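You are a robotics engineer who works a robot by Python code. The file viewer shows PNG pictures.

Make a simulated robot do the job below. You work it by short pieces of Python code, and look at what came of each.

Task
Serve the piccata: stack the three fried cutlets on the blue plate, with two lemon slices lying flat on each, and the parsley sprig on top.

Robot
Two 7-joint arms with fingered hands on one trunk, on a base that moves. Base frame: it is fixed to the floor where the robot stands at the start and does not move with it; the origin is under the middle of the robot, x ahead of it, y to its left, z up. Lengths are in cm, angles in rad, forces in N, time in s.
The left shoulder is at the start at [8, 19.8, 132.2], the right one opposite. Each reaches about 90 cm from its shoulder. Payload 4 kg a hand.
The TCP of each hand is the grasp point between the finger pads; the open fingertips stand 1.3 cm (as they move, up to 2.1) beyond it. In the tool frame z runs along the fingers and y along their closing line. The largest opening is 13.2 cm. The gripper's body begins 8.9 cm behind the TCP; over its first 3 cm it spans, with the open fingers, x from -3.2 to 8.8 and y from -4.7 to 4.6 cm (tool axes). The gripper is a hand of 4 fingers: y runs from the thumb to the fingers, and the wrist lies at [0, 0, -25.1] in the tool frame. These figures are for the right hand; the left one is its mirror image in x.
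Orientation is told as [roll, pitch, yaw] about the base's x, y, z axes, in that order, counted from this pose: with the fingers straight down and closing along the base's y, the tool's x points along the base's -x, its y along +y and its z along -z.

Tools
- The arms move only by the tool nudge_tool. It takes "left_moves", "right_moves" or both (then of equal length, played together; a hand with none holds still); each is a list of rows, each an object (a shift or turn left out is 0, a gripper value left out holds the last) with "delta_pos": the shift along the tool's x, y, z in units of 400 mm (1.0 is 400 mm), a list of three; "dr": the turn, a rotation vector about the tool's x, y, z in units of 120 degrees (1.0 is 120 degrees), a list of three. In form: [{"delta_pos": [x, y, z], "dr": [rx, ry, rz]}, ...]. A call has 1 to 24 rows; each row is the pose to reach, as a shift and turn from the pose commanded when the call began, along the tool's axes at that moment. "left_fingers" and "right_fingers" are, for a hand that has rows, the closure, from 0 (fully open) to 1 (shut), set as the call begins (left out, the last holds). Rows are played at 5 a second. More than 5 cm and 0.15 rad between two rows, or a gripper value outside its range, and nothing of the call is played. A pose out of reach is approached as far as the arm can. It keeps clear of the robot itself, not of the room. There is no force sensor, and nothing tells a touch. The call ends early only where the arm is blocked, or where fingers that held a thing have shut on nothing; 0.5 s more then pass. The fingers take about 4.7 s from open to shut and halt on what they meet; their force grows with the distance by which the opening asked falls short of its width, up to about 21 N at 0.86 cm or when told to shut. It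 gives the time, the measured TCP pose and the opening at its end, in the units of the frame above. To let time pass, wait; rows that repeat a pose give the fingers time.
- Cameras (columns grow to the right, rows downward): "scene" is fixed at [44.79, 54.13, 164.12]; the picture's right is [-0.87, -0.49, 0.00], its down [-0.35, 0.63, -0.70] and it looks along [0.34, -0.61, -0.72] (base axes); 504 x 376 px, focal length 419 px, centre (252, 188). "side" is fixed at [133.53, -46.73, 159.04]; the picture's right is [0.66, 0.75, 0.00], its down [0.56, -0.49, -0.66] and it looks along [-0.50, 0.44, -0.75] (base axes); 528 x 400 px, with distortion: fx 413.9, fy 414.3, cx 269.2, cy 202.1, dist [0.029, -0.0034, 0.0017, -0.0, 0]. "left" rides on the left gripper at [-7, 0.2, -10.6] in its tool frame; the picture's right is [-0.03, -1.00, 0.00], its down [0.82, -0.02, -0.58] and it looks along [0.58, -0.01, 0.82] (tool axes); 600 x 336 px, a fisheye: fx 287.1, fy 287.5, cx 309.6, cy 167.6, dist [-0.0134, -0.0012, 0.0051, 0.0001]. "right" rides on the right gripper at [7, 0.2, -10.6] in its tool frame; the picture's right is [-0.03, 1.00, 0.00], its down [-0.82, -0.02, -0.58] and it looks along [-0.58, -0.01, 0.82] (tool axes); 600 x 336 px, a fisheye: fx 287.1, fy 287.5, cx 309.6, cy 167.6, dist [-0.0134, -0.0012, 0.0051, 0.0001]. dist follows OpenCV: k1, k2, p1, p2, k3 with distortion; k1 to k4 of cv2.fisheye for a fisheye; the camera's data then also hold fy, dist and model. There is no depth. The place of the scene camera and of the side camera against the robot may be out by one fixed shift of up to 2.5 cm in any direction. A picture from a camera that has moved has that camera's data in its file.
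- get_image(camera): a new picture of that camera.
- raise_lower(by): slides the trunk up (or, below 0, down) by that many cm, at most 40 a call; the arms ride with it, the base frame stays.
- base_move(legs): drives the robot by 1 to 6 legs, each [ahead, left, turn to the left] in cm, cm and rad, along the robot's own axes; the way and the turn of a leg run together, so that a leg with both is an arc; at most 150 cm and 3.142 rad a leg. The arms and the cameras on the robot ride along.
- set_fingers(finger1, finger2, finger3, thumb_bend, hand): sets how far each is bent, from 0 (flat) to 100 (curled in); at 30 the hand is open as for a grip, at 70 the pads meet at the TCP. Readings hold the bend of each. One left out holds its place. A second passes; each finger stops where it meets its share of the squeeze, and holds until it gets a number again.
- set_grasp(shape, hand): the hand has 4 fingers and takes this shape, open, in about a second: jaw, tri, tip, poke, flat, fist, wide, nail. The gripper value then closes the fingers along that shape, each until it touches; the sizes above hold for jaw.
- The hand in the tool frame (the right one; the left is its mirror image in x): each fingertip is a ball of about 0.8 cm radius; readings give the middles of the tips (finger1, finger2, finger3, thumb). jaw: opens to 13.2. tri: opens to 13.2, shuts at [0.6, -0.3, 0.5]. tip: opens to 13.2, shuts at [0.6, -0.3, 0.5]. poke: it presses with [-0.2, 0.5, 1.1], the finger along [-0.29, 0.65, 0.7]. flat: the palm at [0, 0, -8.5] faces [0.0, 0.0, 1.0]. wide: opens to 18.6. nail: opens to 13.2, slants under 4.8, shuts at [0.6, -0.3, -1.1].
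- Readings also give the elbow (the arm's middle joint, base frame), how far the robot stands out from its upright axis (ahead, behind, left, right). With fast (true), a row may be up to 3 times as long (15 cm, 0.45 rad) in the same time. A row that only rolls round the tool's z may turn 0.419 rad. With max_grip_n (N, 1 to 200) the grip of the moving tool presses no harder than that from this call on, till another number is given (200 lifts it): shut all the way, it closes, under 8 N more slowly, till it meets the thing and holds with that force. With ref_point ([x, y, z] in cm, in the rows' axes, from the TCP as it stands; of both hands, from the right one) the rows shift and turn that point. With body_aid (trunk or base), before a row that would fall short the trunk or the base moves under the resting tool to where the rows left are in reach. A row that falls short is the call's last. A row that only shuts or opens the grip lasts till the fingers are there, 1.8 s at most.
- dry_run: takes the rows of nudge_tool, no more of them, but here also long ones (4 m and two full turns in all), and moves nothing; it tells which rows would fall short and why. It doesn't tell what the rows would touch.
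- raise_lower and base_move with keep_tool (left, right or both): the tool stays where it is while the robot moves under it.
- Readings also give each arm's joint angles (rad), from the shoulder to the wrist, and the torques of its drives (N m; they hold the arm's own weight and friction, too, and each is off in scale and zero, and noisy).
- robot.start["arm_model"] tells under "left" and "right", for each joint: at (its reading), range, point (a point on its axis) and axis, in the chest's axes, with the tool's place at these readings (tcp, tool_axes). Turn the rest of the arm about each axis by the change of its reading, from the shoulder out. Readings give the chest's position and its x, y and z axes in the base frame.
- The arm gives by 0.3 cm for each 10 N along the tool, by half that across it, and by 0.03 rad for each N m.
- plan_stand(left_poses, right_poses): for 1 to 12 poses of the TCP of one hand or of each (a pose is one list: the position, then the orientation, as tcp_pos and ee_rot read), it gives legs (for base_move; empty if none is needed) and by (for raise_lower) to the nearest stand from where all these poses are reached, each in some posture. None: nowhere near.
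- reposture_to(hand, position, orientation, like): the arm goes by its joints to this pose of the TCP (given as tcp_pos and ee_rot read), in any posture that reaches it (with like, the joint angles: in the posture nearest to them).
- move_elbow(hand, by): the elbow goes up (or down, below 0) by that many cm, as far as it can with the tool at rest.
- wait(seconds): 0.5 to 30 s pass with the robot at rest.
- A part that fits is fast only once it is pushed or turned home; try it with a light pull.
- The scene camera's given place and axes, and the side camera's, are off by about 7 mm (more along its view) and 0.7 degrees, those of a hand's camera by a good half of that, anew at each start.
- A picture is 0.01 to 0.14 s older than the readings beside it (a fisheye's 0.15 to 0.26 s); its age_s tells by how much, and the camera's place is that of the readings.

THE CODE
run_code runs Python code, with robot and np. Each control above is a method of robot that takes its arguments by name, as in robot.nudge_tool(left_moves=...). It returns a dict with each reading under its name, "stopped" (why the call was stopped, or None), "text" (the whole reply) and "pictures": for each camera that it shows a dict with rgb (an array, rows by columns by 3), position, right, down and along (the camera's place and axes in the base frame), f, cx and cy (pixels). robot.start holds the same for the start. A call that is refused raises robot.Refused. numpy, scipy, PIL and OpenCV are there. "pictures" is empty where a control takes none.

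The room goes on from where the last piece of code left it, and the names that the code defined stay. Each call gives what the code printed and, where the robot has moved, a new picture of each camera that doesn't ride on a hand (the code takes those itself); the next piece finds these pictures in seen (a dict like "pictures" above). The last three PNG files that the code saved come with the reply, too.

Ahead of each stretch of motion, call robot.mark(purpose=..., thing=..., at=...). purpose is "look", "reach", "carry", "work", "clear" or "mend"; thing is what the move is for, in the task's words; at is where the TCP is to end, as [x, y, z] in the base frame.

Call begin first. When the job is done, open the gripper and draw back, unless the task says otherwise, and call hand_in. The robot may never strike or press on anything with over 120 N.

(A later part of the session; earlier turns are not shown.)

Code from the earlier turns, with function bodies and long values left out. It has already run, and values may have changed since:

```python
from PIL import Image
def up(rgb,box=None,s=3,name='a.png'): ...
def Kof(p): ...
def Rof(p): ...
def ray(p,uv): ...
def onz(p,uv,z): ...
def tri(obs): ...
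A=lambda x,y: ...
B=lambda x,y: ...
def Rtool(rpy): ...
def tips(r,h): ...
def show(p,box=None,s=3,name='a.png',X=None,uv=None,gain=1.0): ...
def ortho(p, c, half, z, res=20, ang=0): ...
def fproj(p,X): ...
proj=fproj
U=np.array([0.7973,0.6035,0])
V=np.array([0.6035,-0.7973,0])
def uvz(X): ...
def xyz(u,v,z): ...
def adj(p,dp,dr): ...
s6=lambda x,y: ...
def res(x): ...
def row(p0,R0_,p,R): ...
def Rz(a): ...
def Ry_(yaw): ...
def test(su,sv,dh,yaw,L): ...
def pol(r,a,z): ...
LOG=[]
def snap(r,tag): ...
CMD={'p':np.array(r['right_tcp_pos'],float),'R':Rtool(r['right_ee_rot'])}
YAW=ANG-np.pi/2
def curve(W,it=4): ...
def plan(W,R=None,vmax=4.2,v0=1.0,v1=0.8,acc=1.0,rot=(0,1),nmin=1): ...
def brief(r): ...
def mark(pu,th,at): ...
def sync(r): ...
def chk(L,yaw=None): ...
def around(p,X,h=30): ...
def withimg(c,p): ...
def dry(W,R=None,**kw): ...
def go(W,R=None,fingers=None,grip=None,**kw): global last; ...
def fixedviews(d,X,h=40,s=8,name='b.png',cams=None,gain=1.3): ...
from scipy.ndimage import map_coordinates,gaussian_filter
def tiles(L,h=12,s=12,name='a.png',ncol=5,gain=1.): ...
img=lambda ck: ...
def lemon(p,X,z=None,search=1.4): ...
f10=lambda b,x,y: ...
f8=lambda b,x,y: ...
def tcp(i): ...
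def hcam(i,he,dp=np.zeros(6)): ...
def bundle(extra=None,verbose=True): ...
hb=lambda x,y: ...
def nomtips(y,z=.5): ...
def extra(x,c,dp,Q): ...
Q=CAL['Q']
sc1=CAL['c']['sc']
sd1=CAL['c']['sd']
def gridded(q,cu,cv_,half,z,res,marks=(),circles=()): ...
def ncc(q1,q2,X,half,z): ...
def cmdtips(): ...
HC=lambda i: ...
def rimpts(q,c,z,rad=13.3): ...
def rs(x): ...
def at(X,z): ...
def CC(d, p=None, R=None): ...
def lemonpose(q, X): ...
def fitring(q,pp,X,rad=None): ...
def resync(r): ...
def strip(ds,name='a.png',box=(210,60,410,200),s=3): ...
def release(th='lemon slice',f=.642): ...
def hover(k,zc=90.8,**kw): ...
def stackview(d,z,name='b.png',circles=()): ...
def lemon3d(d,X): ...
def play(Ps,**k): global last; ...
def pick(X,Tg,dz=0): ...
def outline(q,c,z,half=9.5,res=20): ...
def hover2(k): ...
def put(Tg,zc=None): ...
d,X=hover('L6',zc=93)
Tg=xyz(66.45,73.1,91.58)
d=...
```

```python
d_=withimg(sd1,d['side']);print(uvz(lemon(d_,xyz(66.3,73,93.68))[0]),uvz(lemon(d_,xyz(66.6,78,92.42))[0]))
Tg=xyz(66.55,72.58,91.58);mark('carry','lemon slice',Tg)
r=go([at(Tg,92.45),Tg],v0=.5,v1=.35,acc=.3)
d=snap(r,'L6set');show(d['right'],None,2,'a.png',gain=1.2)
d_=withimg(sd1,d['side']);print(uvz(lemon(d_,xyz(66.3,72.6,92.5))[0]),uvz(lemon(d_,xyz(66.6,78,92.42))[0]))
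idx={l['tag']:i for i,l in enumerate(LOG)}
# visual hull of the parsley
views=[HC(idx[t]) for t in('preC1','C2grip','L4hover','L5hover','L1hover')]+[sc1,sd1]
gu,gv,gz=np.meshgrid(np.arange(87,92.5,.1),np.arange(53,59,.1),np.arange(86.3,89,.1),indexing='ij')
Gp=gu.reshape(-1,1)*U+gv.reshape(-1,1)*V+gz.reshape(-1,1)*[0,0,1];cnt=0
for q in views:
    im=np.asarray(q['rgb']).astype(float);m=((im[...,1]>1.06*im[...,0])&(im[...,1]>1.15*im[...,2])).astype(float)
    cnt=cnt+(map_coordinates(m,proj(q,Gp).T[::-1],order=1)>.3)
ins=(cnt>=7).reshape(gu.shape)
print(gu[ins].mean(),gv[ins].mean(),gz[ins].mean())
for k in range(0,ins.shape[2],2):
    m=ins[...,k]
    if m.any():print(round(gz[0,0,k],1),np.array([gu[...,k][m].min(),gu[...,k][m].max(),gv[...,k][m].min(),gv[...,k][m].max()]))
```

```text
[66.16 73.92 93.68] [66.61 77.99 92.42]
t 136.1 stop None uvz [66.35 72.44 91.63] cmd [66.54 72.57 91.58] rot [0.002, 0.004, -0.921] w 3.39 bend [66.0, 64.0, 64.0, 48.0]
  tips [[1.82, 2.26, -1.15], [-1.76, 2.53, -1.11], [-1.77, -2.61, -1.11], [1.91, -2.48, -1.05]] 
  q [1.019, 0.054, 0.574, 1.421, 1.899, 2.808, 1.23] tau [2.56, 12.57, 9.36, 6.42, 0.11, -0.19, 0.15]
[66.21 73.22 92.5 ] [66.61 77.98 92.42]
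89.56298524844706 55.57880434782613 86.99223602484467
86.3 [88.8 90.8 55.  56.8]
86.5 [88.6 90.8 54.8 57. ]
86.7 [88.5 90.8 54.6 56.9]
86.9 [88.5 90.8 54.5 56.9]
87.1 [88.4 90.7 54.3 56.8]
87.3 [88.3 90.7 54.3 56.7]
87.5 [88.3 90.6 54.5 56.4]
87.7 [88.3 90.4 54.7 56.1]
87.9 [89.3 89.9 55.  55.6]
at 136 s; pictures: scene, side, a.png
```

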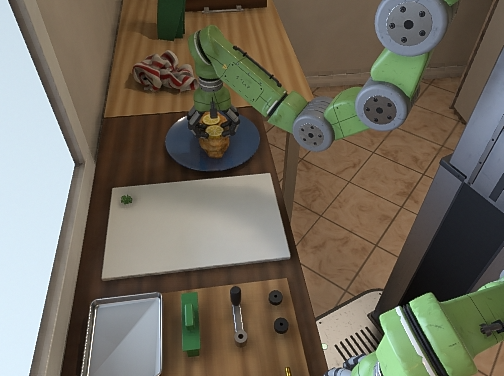

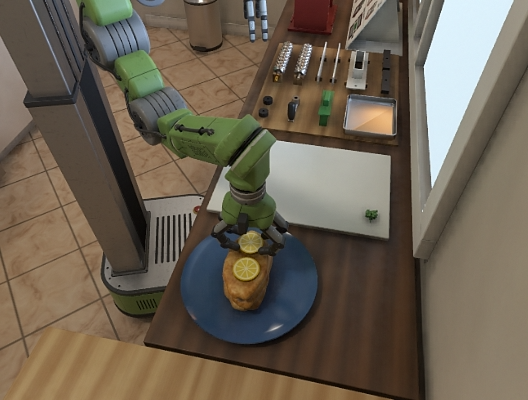

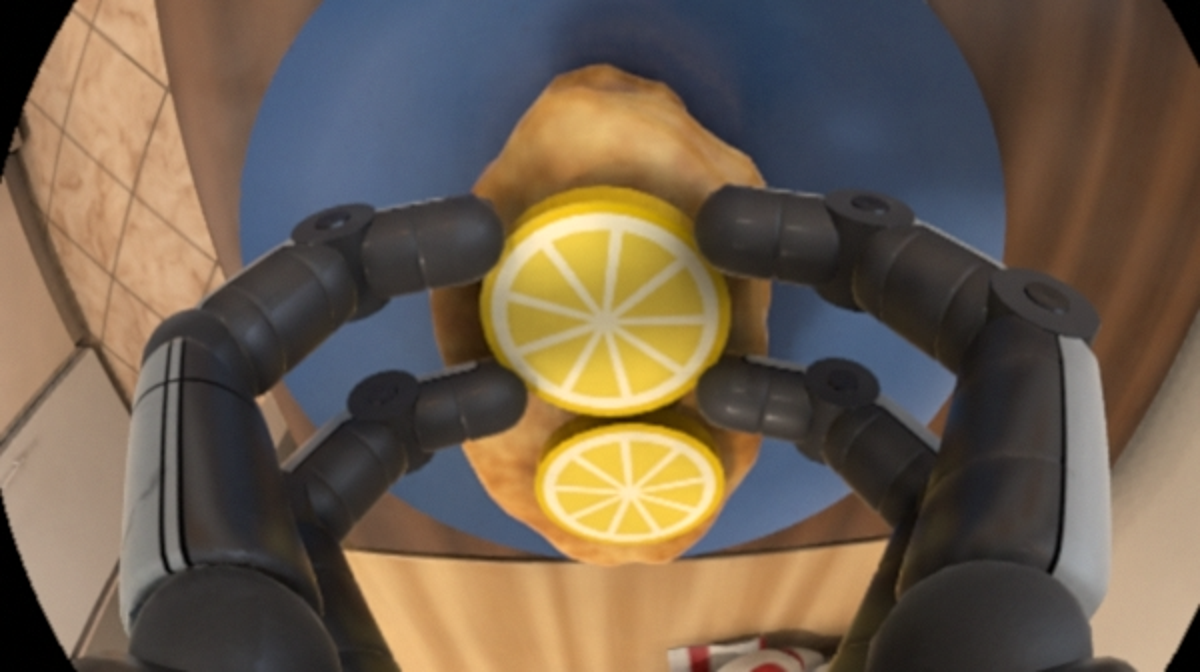

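```python
release()
Rp=Ry_(YAW-.45);Pp=xyz(89.58,55.7,87.0)
X=Pp-Rp@np.array([1.8,0,0]);mark('reach','parsley sprig',at(X,86.15))
r=go([at(CMD['p'],95.3),at(X,93)-1.0*U,at(X,88.4)],Rp,v0=1,v1=.5,acc=.7,vmax=3.6,rot=(.25,.85))
d=snap(r,'Phover');T_=uvz(CMD['p']+np.array(r['right_fingertips'])@CMD['R'].T)
Image.fromarray(np.hstack([gridded(q,89.5,56.5,6,87.1,55,circles=[(a,b,.8) for a,b,_ in T_]+[(89.58,55.7,1.3)]) for q in (HC(-1),CC(d))])).save('a.png')
stackview(d,92.42);show(d['right'],None,2,'c.png')
d_=withimg(sd1,d['side']);print(uvz(lemon(d_,xyz(66.3,72.6,92.42))[0]),uvz(lemon(d_,xyz(66.6,78,92.42))[0]))
```

```text
t 137.2 stop None uvz [66.39 72.45 91.65] cmd [66.54 72.57 91.58] rot [0.002, 0.002, -0.921] w 4.86 bend [59.0, 59.0, 59.0, 40.0]
  tips [[1.79, 3.18, -1.05], [-1.84, 3.05, -1.09], [-1.8, -3.26, -1.01], [1.88, -3.23, -1.03]] 
  q [1.018, 0.056, 0.572, 1.421, 1.901, 2.808, 1.232] tau [2.23, 11.79, 9.27, 5.93, 0.12, -0.19, 0.07]
t 140.3 stop None uvz [88.82 57.04 88.46] cmd [88.79 57.32 88.4 ] rot [0.001, -0.005, -1.375] w 4.83 bend [59.0, 59.0, 59.0, 41.0]
  tips [[1.83, 3.17, -1.05], [-1.81, 3.21, -1.08], [-1.8, -3.26, -1.01], [1.88, -3.23, -1.03]] 
  q [0.545, 0.82, -0.087, 0.984, 2.407, 2.126, 2.674] tau [2.37, 19.55, 9.87, 6.64, 0.18, -0.19, 0.17]
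[66.24 72.33 92.42] [66.61 77.98 92.42]
at 140 s; pictures: scene, side, a.png, b.png, c.png
```

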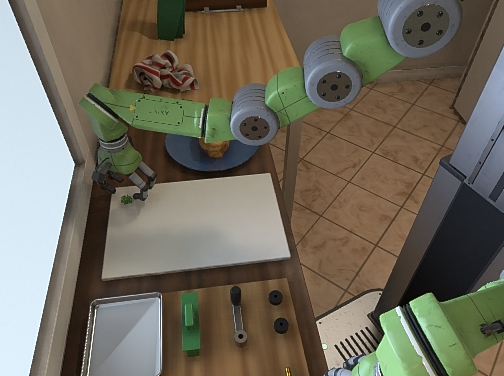

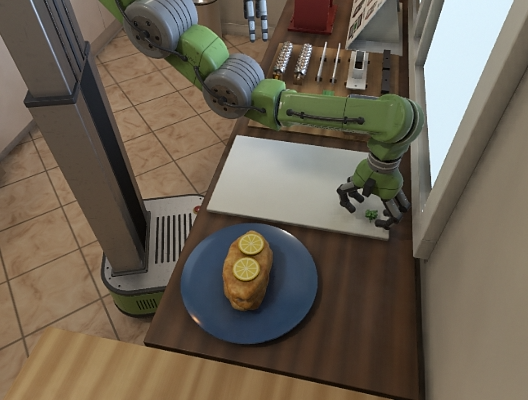

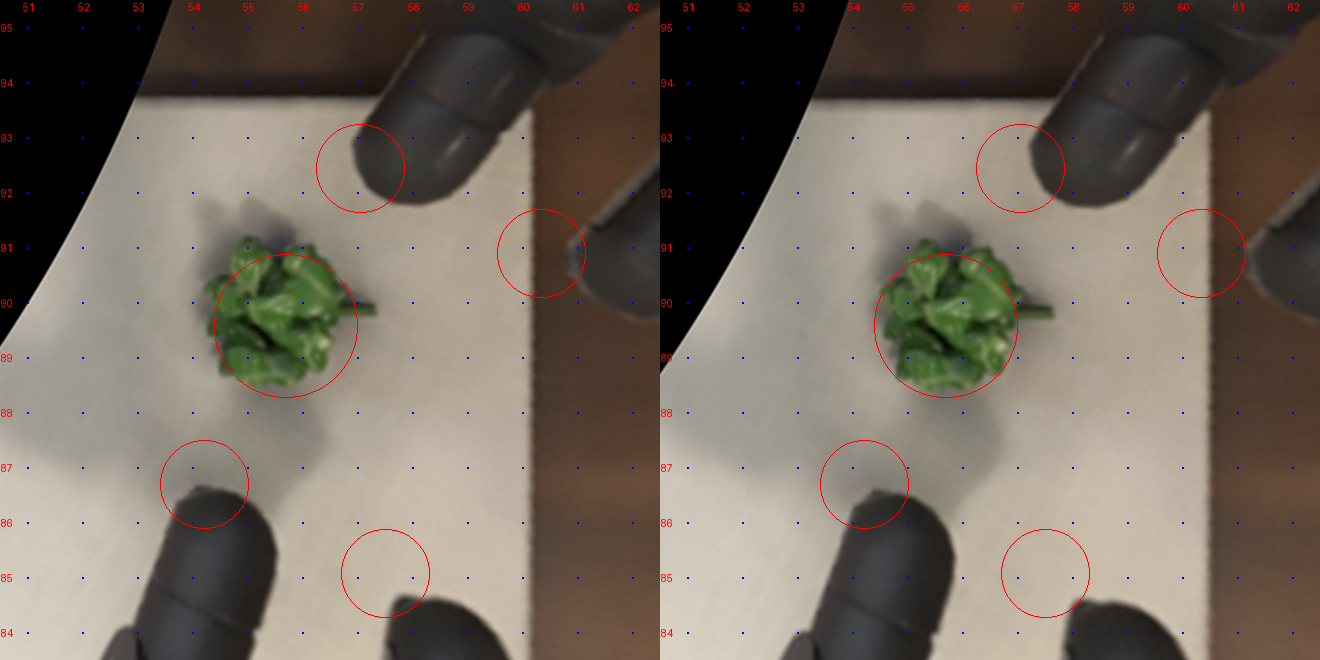

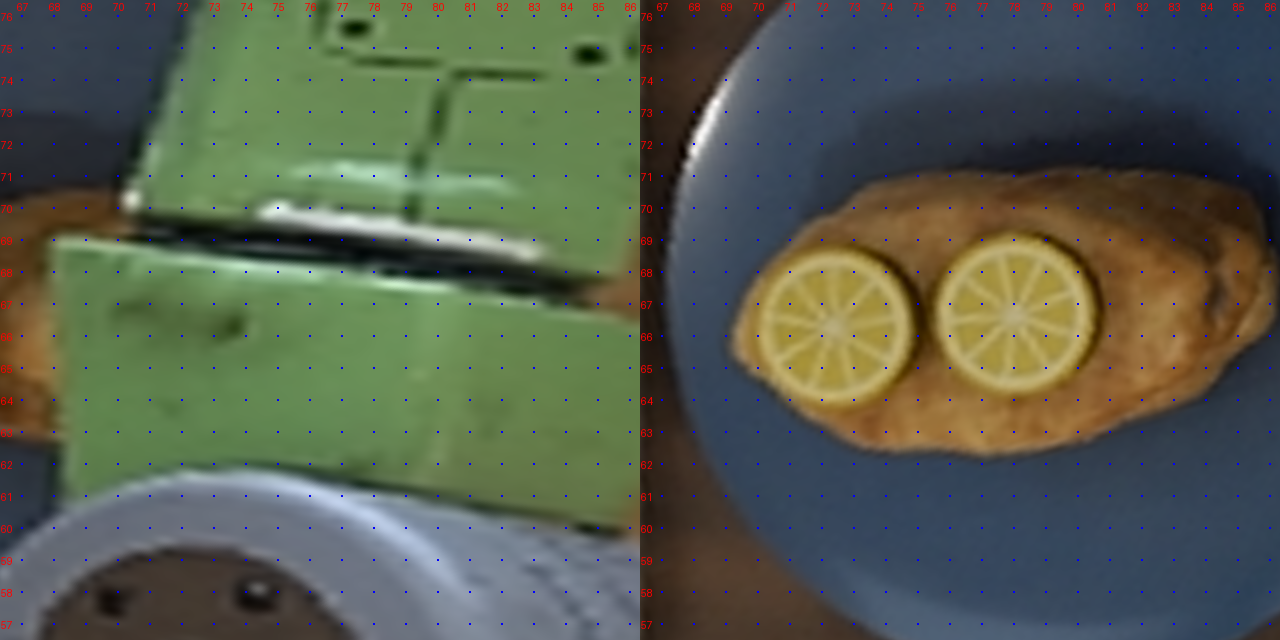

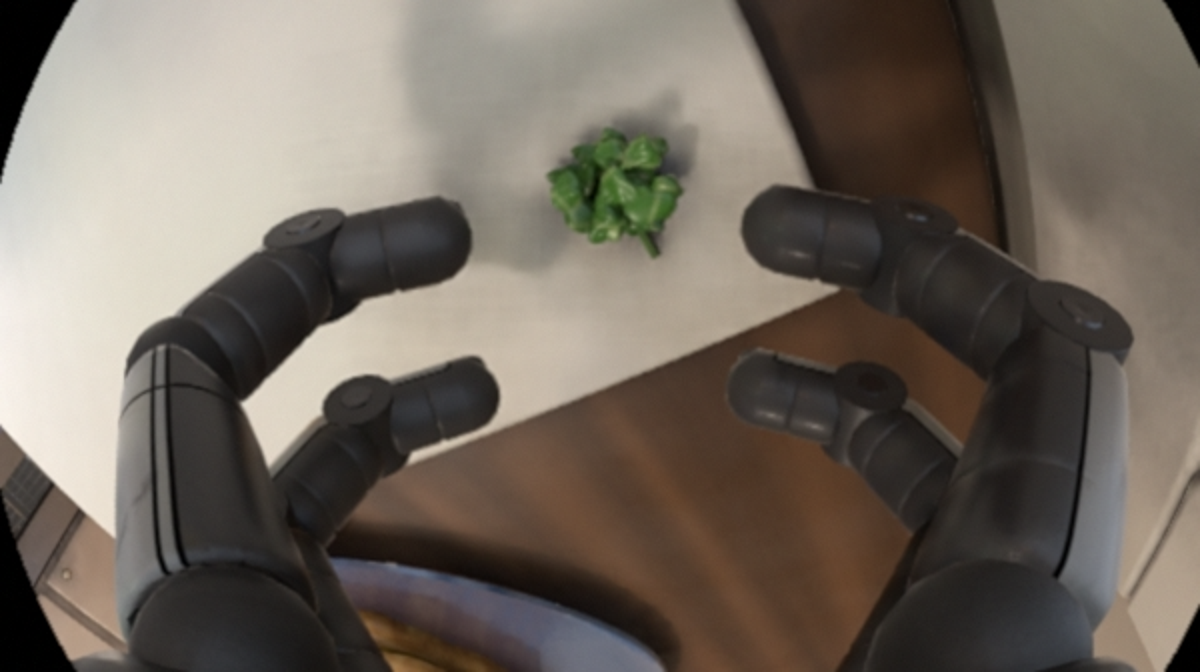

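```python
Pp=xyz(89.78,55.68,87.0);G=at(Pp-Rp@np.array([1.8,0,0]),86.1);mark('reach','parsley sprig',G)
r=go([G],fingers=.70,v0=.7,v1=.35,acc=.4)
d0=snap(r,'Pdown')
r=go([G],fingers=1,grip=3)
d1=snap(r,'Pgrip');strip([d0,d1],box=(190,60,430,230),s=3);fixedviews(d1,tips(r,'right'),h=30,s=10)
```

```text
t 141.3 stop None uvz [89.1  57.2  86.09] cmd [88.99 57.3  86.1 ] rot [0.001, -0.005, -1.375] w 3.98 bend [62.0, 62.0, 62.0, 47.0]
  tips [[1.75, 2.84, -1.16], [-1.8, 2.76, -1.11], [-1.77, -2.81, -1.12], [1.95, -2.86, -1.03]] 
  q [0.546, 0.846, -0.124, 0.915, 2.475, 2.005, 2.738] tau [2.81, 19.2, 10.5, 6.83, 0.18, -0.19, 0.01]
t 143.4 stop None uvz [89.12 57.21 86.13] cmd [88.99 57.3  86.1 ] rot [0.001, -0.002, -1.376] w 1.11 bend [68.0, 75.0, 75.0, 52.0]
  tips [[1.73, 1.97, -0.95], [-1.71, 0.7, -1.12], [-1.77, -0.58, -0.96], [1.88, -1.98, -1.12]] 
  q [0.546, 0.846, -0.122, 0.916, 2.475, 2.005, 2.738] tau [2.31, 18.55, 10.2, 6.81, 0.09, -0.15, 0.08]
scene (97, 164, 157, 224)
side (339, 189, 399, 249)
at 143 s; pictures: scene, side, a.png, b.png
```

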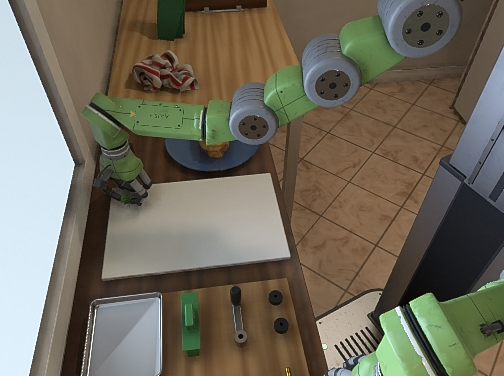

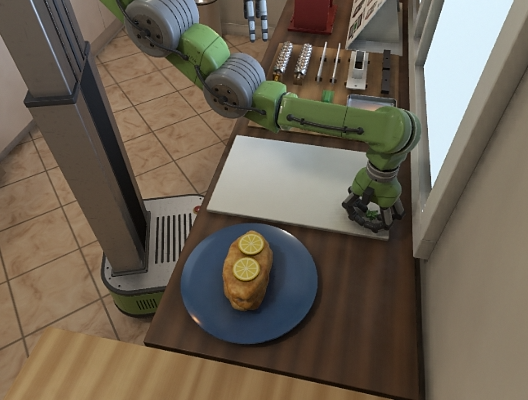

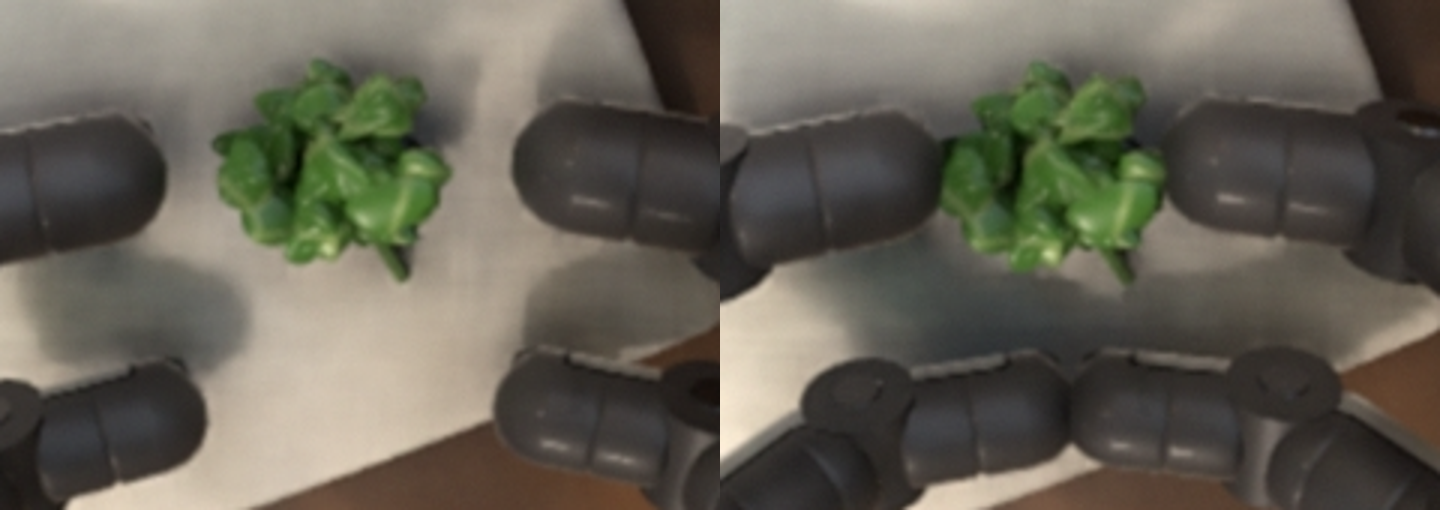

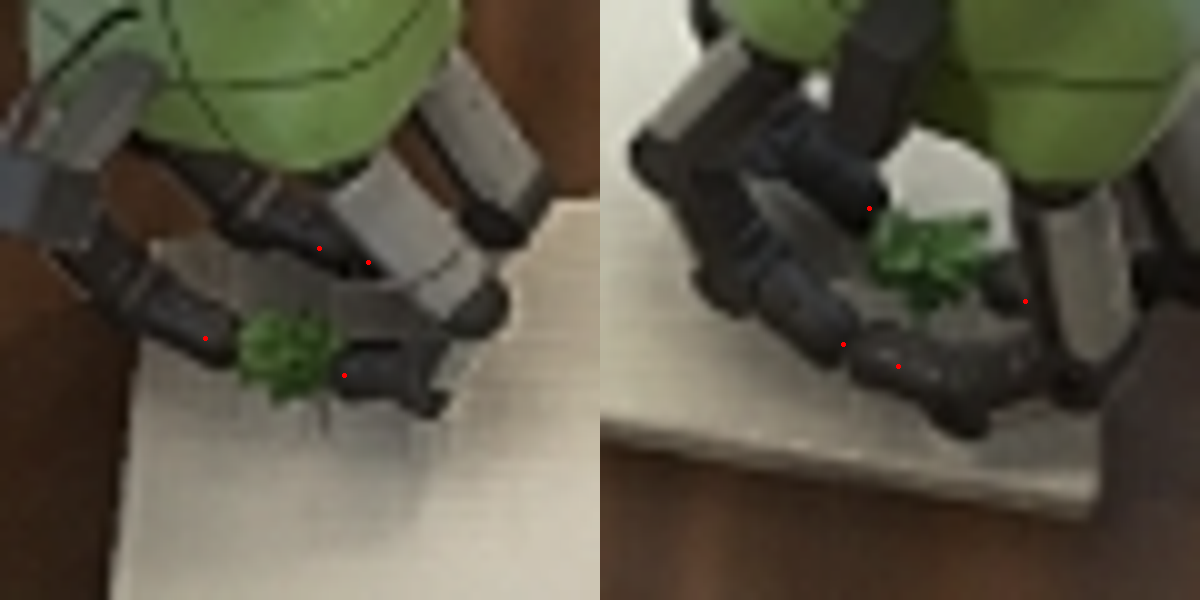

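```python
def green(q):
    im=np.asarray(q['rgb']).astype(float)[60:200,240:370];m=(im[...,1]>1.15*im[...,0])&(im[...,1]>1.2*im[...,2]);y,x=np.nonzero(m);return np.array([x.mean(),y.mean(),np.sqrt(m.sum())])
Tg=at(xyz(66.7,77.3,0)-Rp@np.array([1.8,0,0]),92.3);mark('carry','parsley sprig',Tg)
r=go([G+[0,0,1.6]],v0=.35,v1=1,acc=.3)
d2=snap(r,'Plift');print(green(d1['right']),green(d2['right']));strip([d1,d2],box=(190,60,430,230),s=3)
if np.linalg.norm(green(d1['right'])-green(d2['right']))<4:
    r=go([at(CMD['p'],94)-1.5*U,at(Tg,95.6),Tg],v0=.9,v1=.35,acc=.6,vmax=3.5)
    d=snap(r,'Pset');print(green(d['right']));show(d['right'],None,2,'c.png',gain=1.2);fixedviews(d,tips(r,'right'),h=40,s=8)
```

```text
t 144.4 stop None uvz [89.09 57.41 87.83] cmd [88.99 57.3  87.7 ] rot [0.001, -0.002, -1.376] w 1.02 bend [68.0, 75.0, 75.0, 52.0]
  tips [[1.73, 1.97, -0.95], [-1.79, 0.63, -1.12], [-1.77, -0.58, -0.96], [1.89, -1.86, -1.1]] 
  q [0.548, 0.834, -0.096, 0.951, 2.435, 2.079, 2.697] tau [2.55, 19.44, 10.1, 6.37, 0.04, -0.15, 0.07]
[60.32 56.8  60.15] [63.63 56.61 60.  ]
t 148.1 stop None uvz [65.82 78.98 92.33] cmd [65.91 78.91 92.3 ] rot [0.001, -0.002, -1.376] w 1.02 bend [68.0, 75.0, 75.0, 52.0]
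  tips [[1.73, 1.97, -0.95], [-1.79, 0.63, -1.12], [-1.77, -0.58, -0.96], [1.89, -1.86, -1.1]] 
  q [1.133, 0.237, 0.447, 1.349, 1.95, 2.747, 1.625] tau [2.15, 13.94, 9.51, 6.56, 0.1, -0.15, 0.13]
[63.67 55.66 59.34]
scene (173, 73, 253, 153)
side (199, 229, 279, 309)
at 148 s; pictures: scene, side, a.png, c.png, b.png
```

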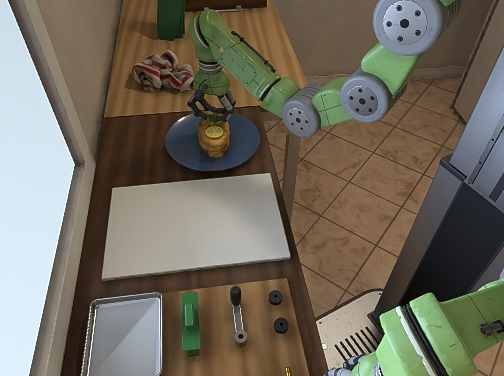

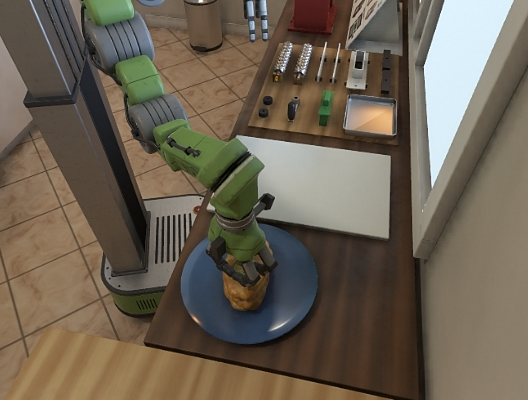

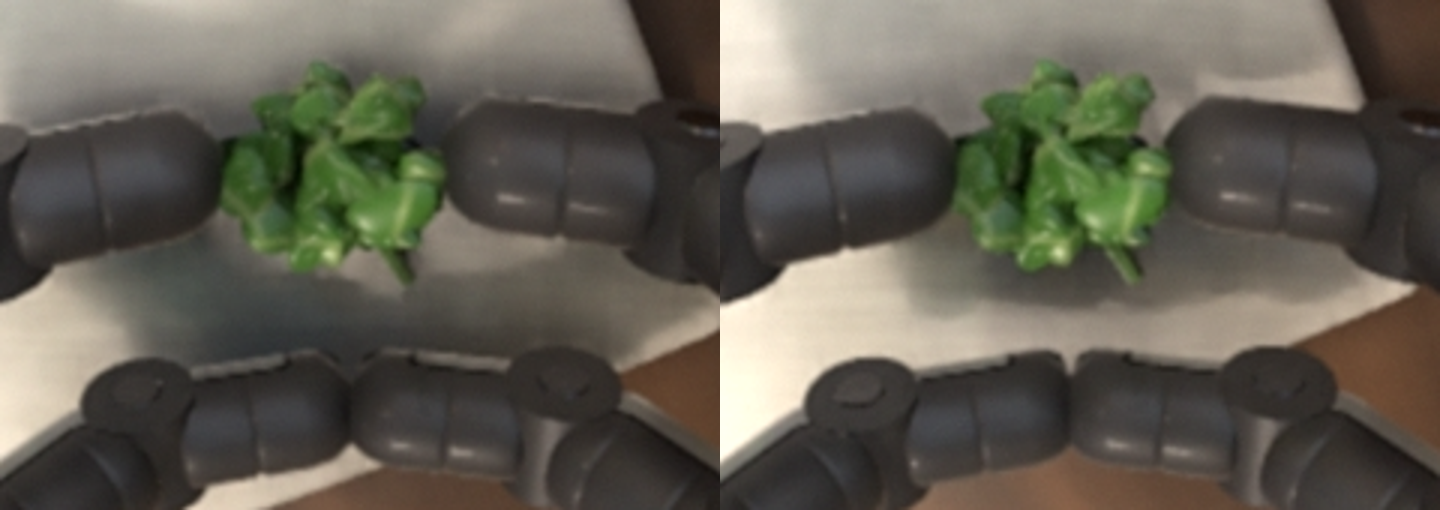

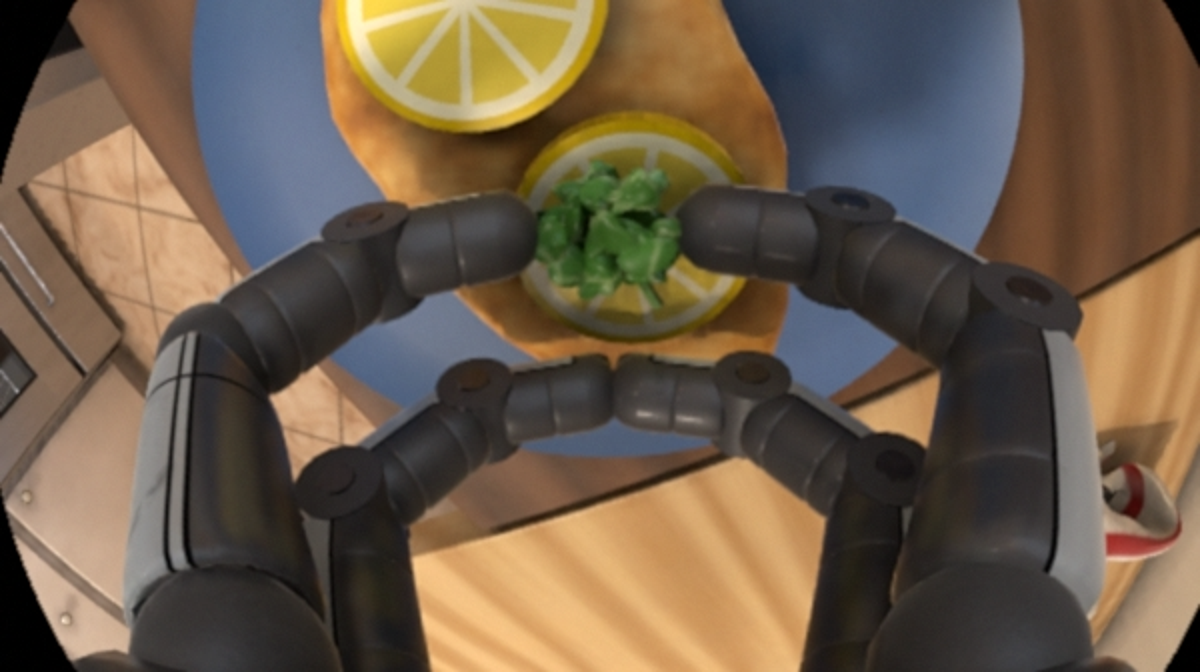

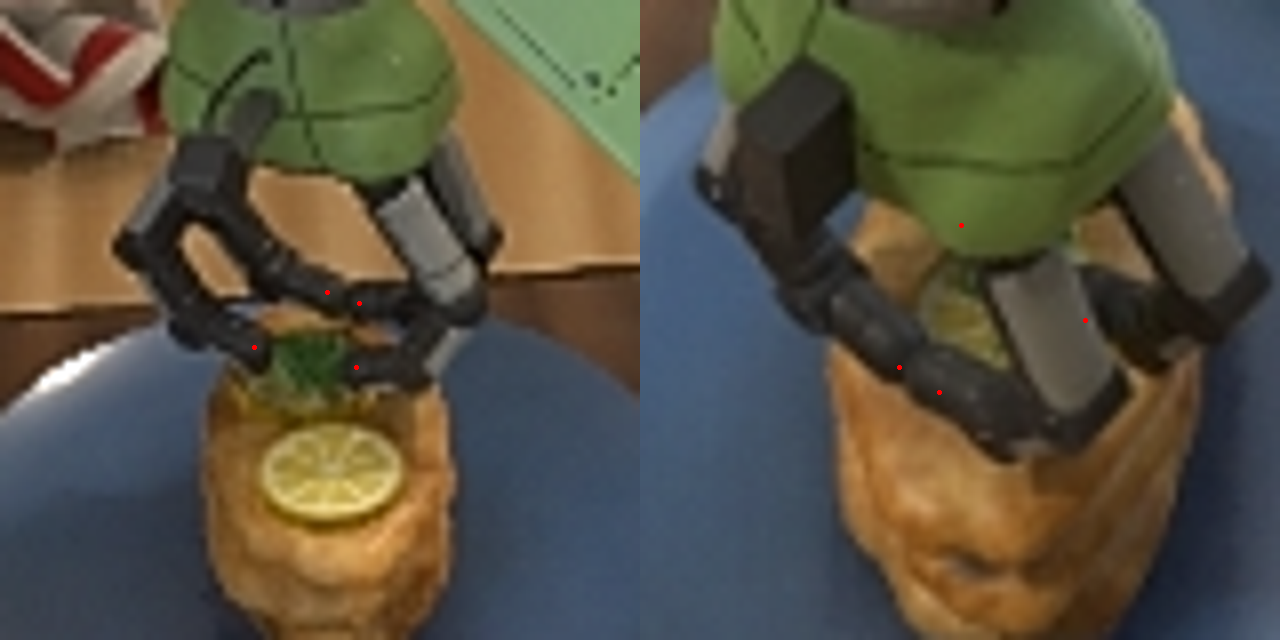

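```python
release('parsley sprig',.69)
for E_ in (xyz(53,82,103),xyz(56,82,103),xyz(60,80,104),xyz(65,79,105)):
    W=[at(CMD['p'],99.5),E_];tx=dry(W,v0=.9,v1=.8,acc=.8,vmax=3.5);print(tx)
    if tx.startswith('every'):break
mark('clear','parsley sprig',E_)
r=go(W,fingers=0,v0=.9,v1=.8,acc=.8,vmax=3.5)
d=snap(r,'end')
a=np.asarray(show(d['scene'],(160,90,270,180),7,None,gain=1.3));b=np.asarray(show(d['side'],(195,225,305,315),7,None,gain=1.3))
Image.fromarray(np.hstack([a,b])).save('a.png');show(d['right'],None,2,'b.png')
```

```text
t 149.6 stop None uvz [65.84 78.97 92.34] cmd [65.91 78.91 92.3 ] rot [0.001, -0.002, -1.376] w 4.1 bend [61.0, 62.0, 61.0, 47.0]
  tips [[1.85, 2.94, -1.03], [-1.82, 2.82, -1.17], [-1.77, -2.94, -1.1], [1.92, -2.81, -1.05]] 
  q [1.133, 0.237, 0.447, 1.349, 1.95, 2.747, 1.625] tau [2.28, 13.93, 9.59, 6.03, 0.14, -0.2, 0.1]
every row is in reach
t 151.8 stop None uvz [ 53.07  82.22 103.27] cmd [ 52.99  81.99 103.  ] rot [0.003, -0.002, -1.376] w 13.18 bend [30.0, 30.0, 30.0, 30.0]
  tips [[1.78, 7.42, 0.57], [-1.77, 7.39, 0.49], [-1.87, -7.44, 0.55], [1.93, -7.39, 0.48]] 
  q [1.414, -0.283, 1.573, 0.78, 1.829, 2.88, 1.223] tau [2.28, 9.88, 10.9, 6.13, -0.03, -0.07, 0.06]
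at 152 s; pictures: scene, side, a.png, b.png
```

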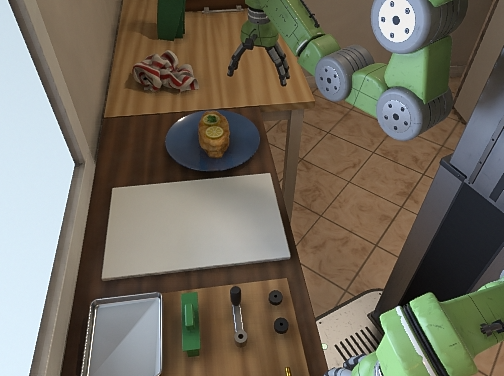

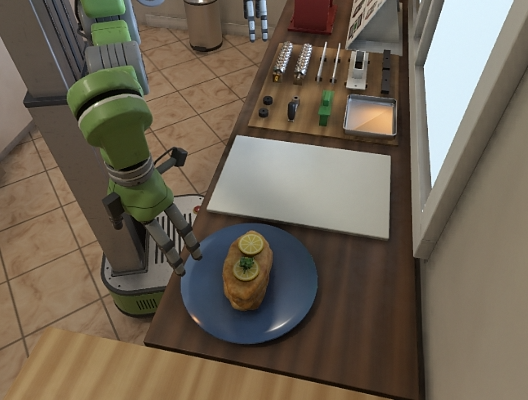

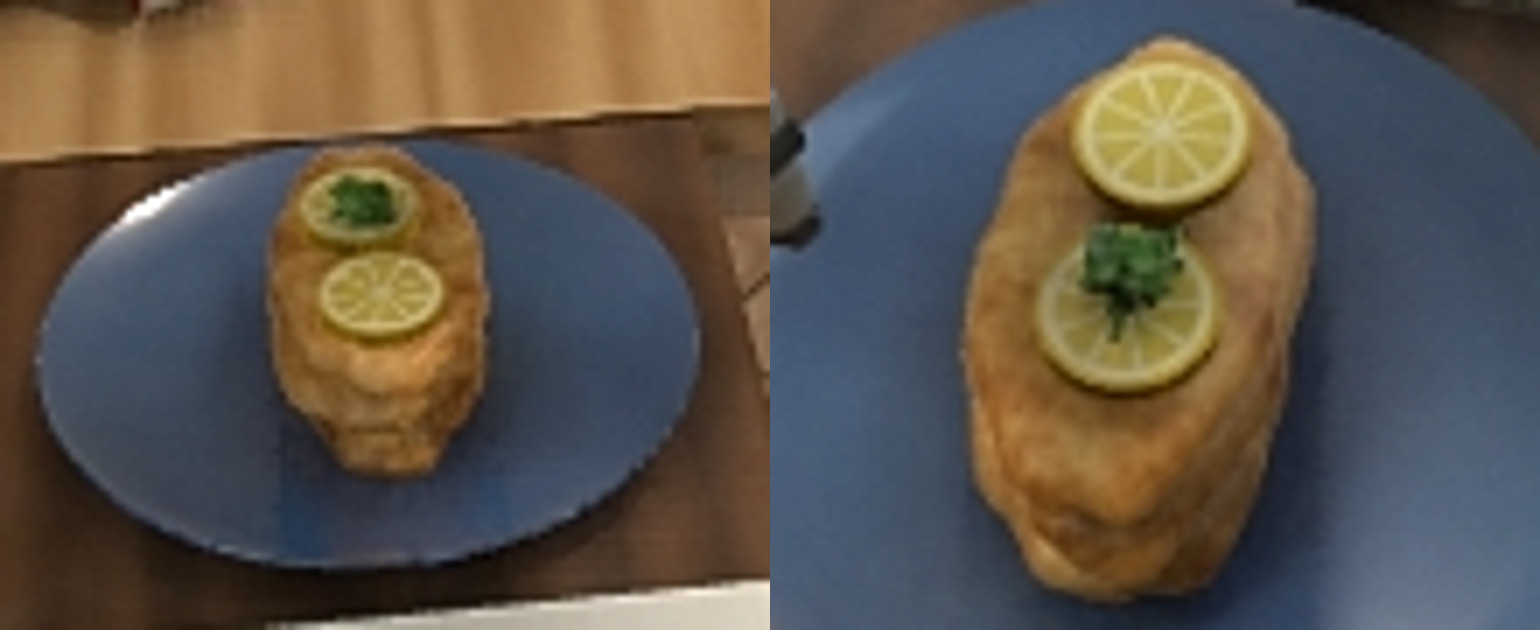

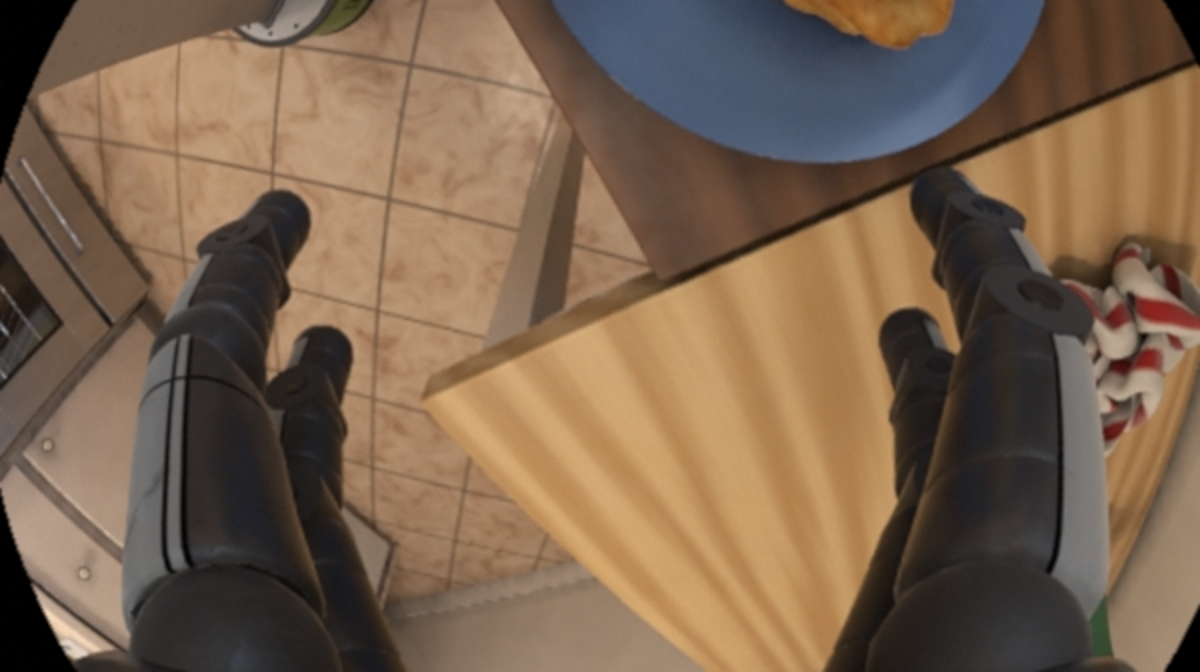

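Request:
hand_in()

```text
Handed in.
```

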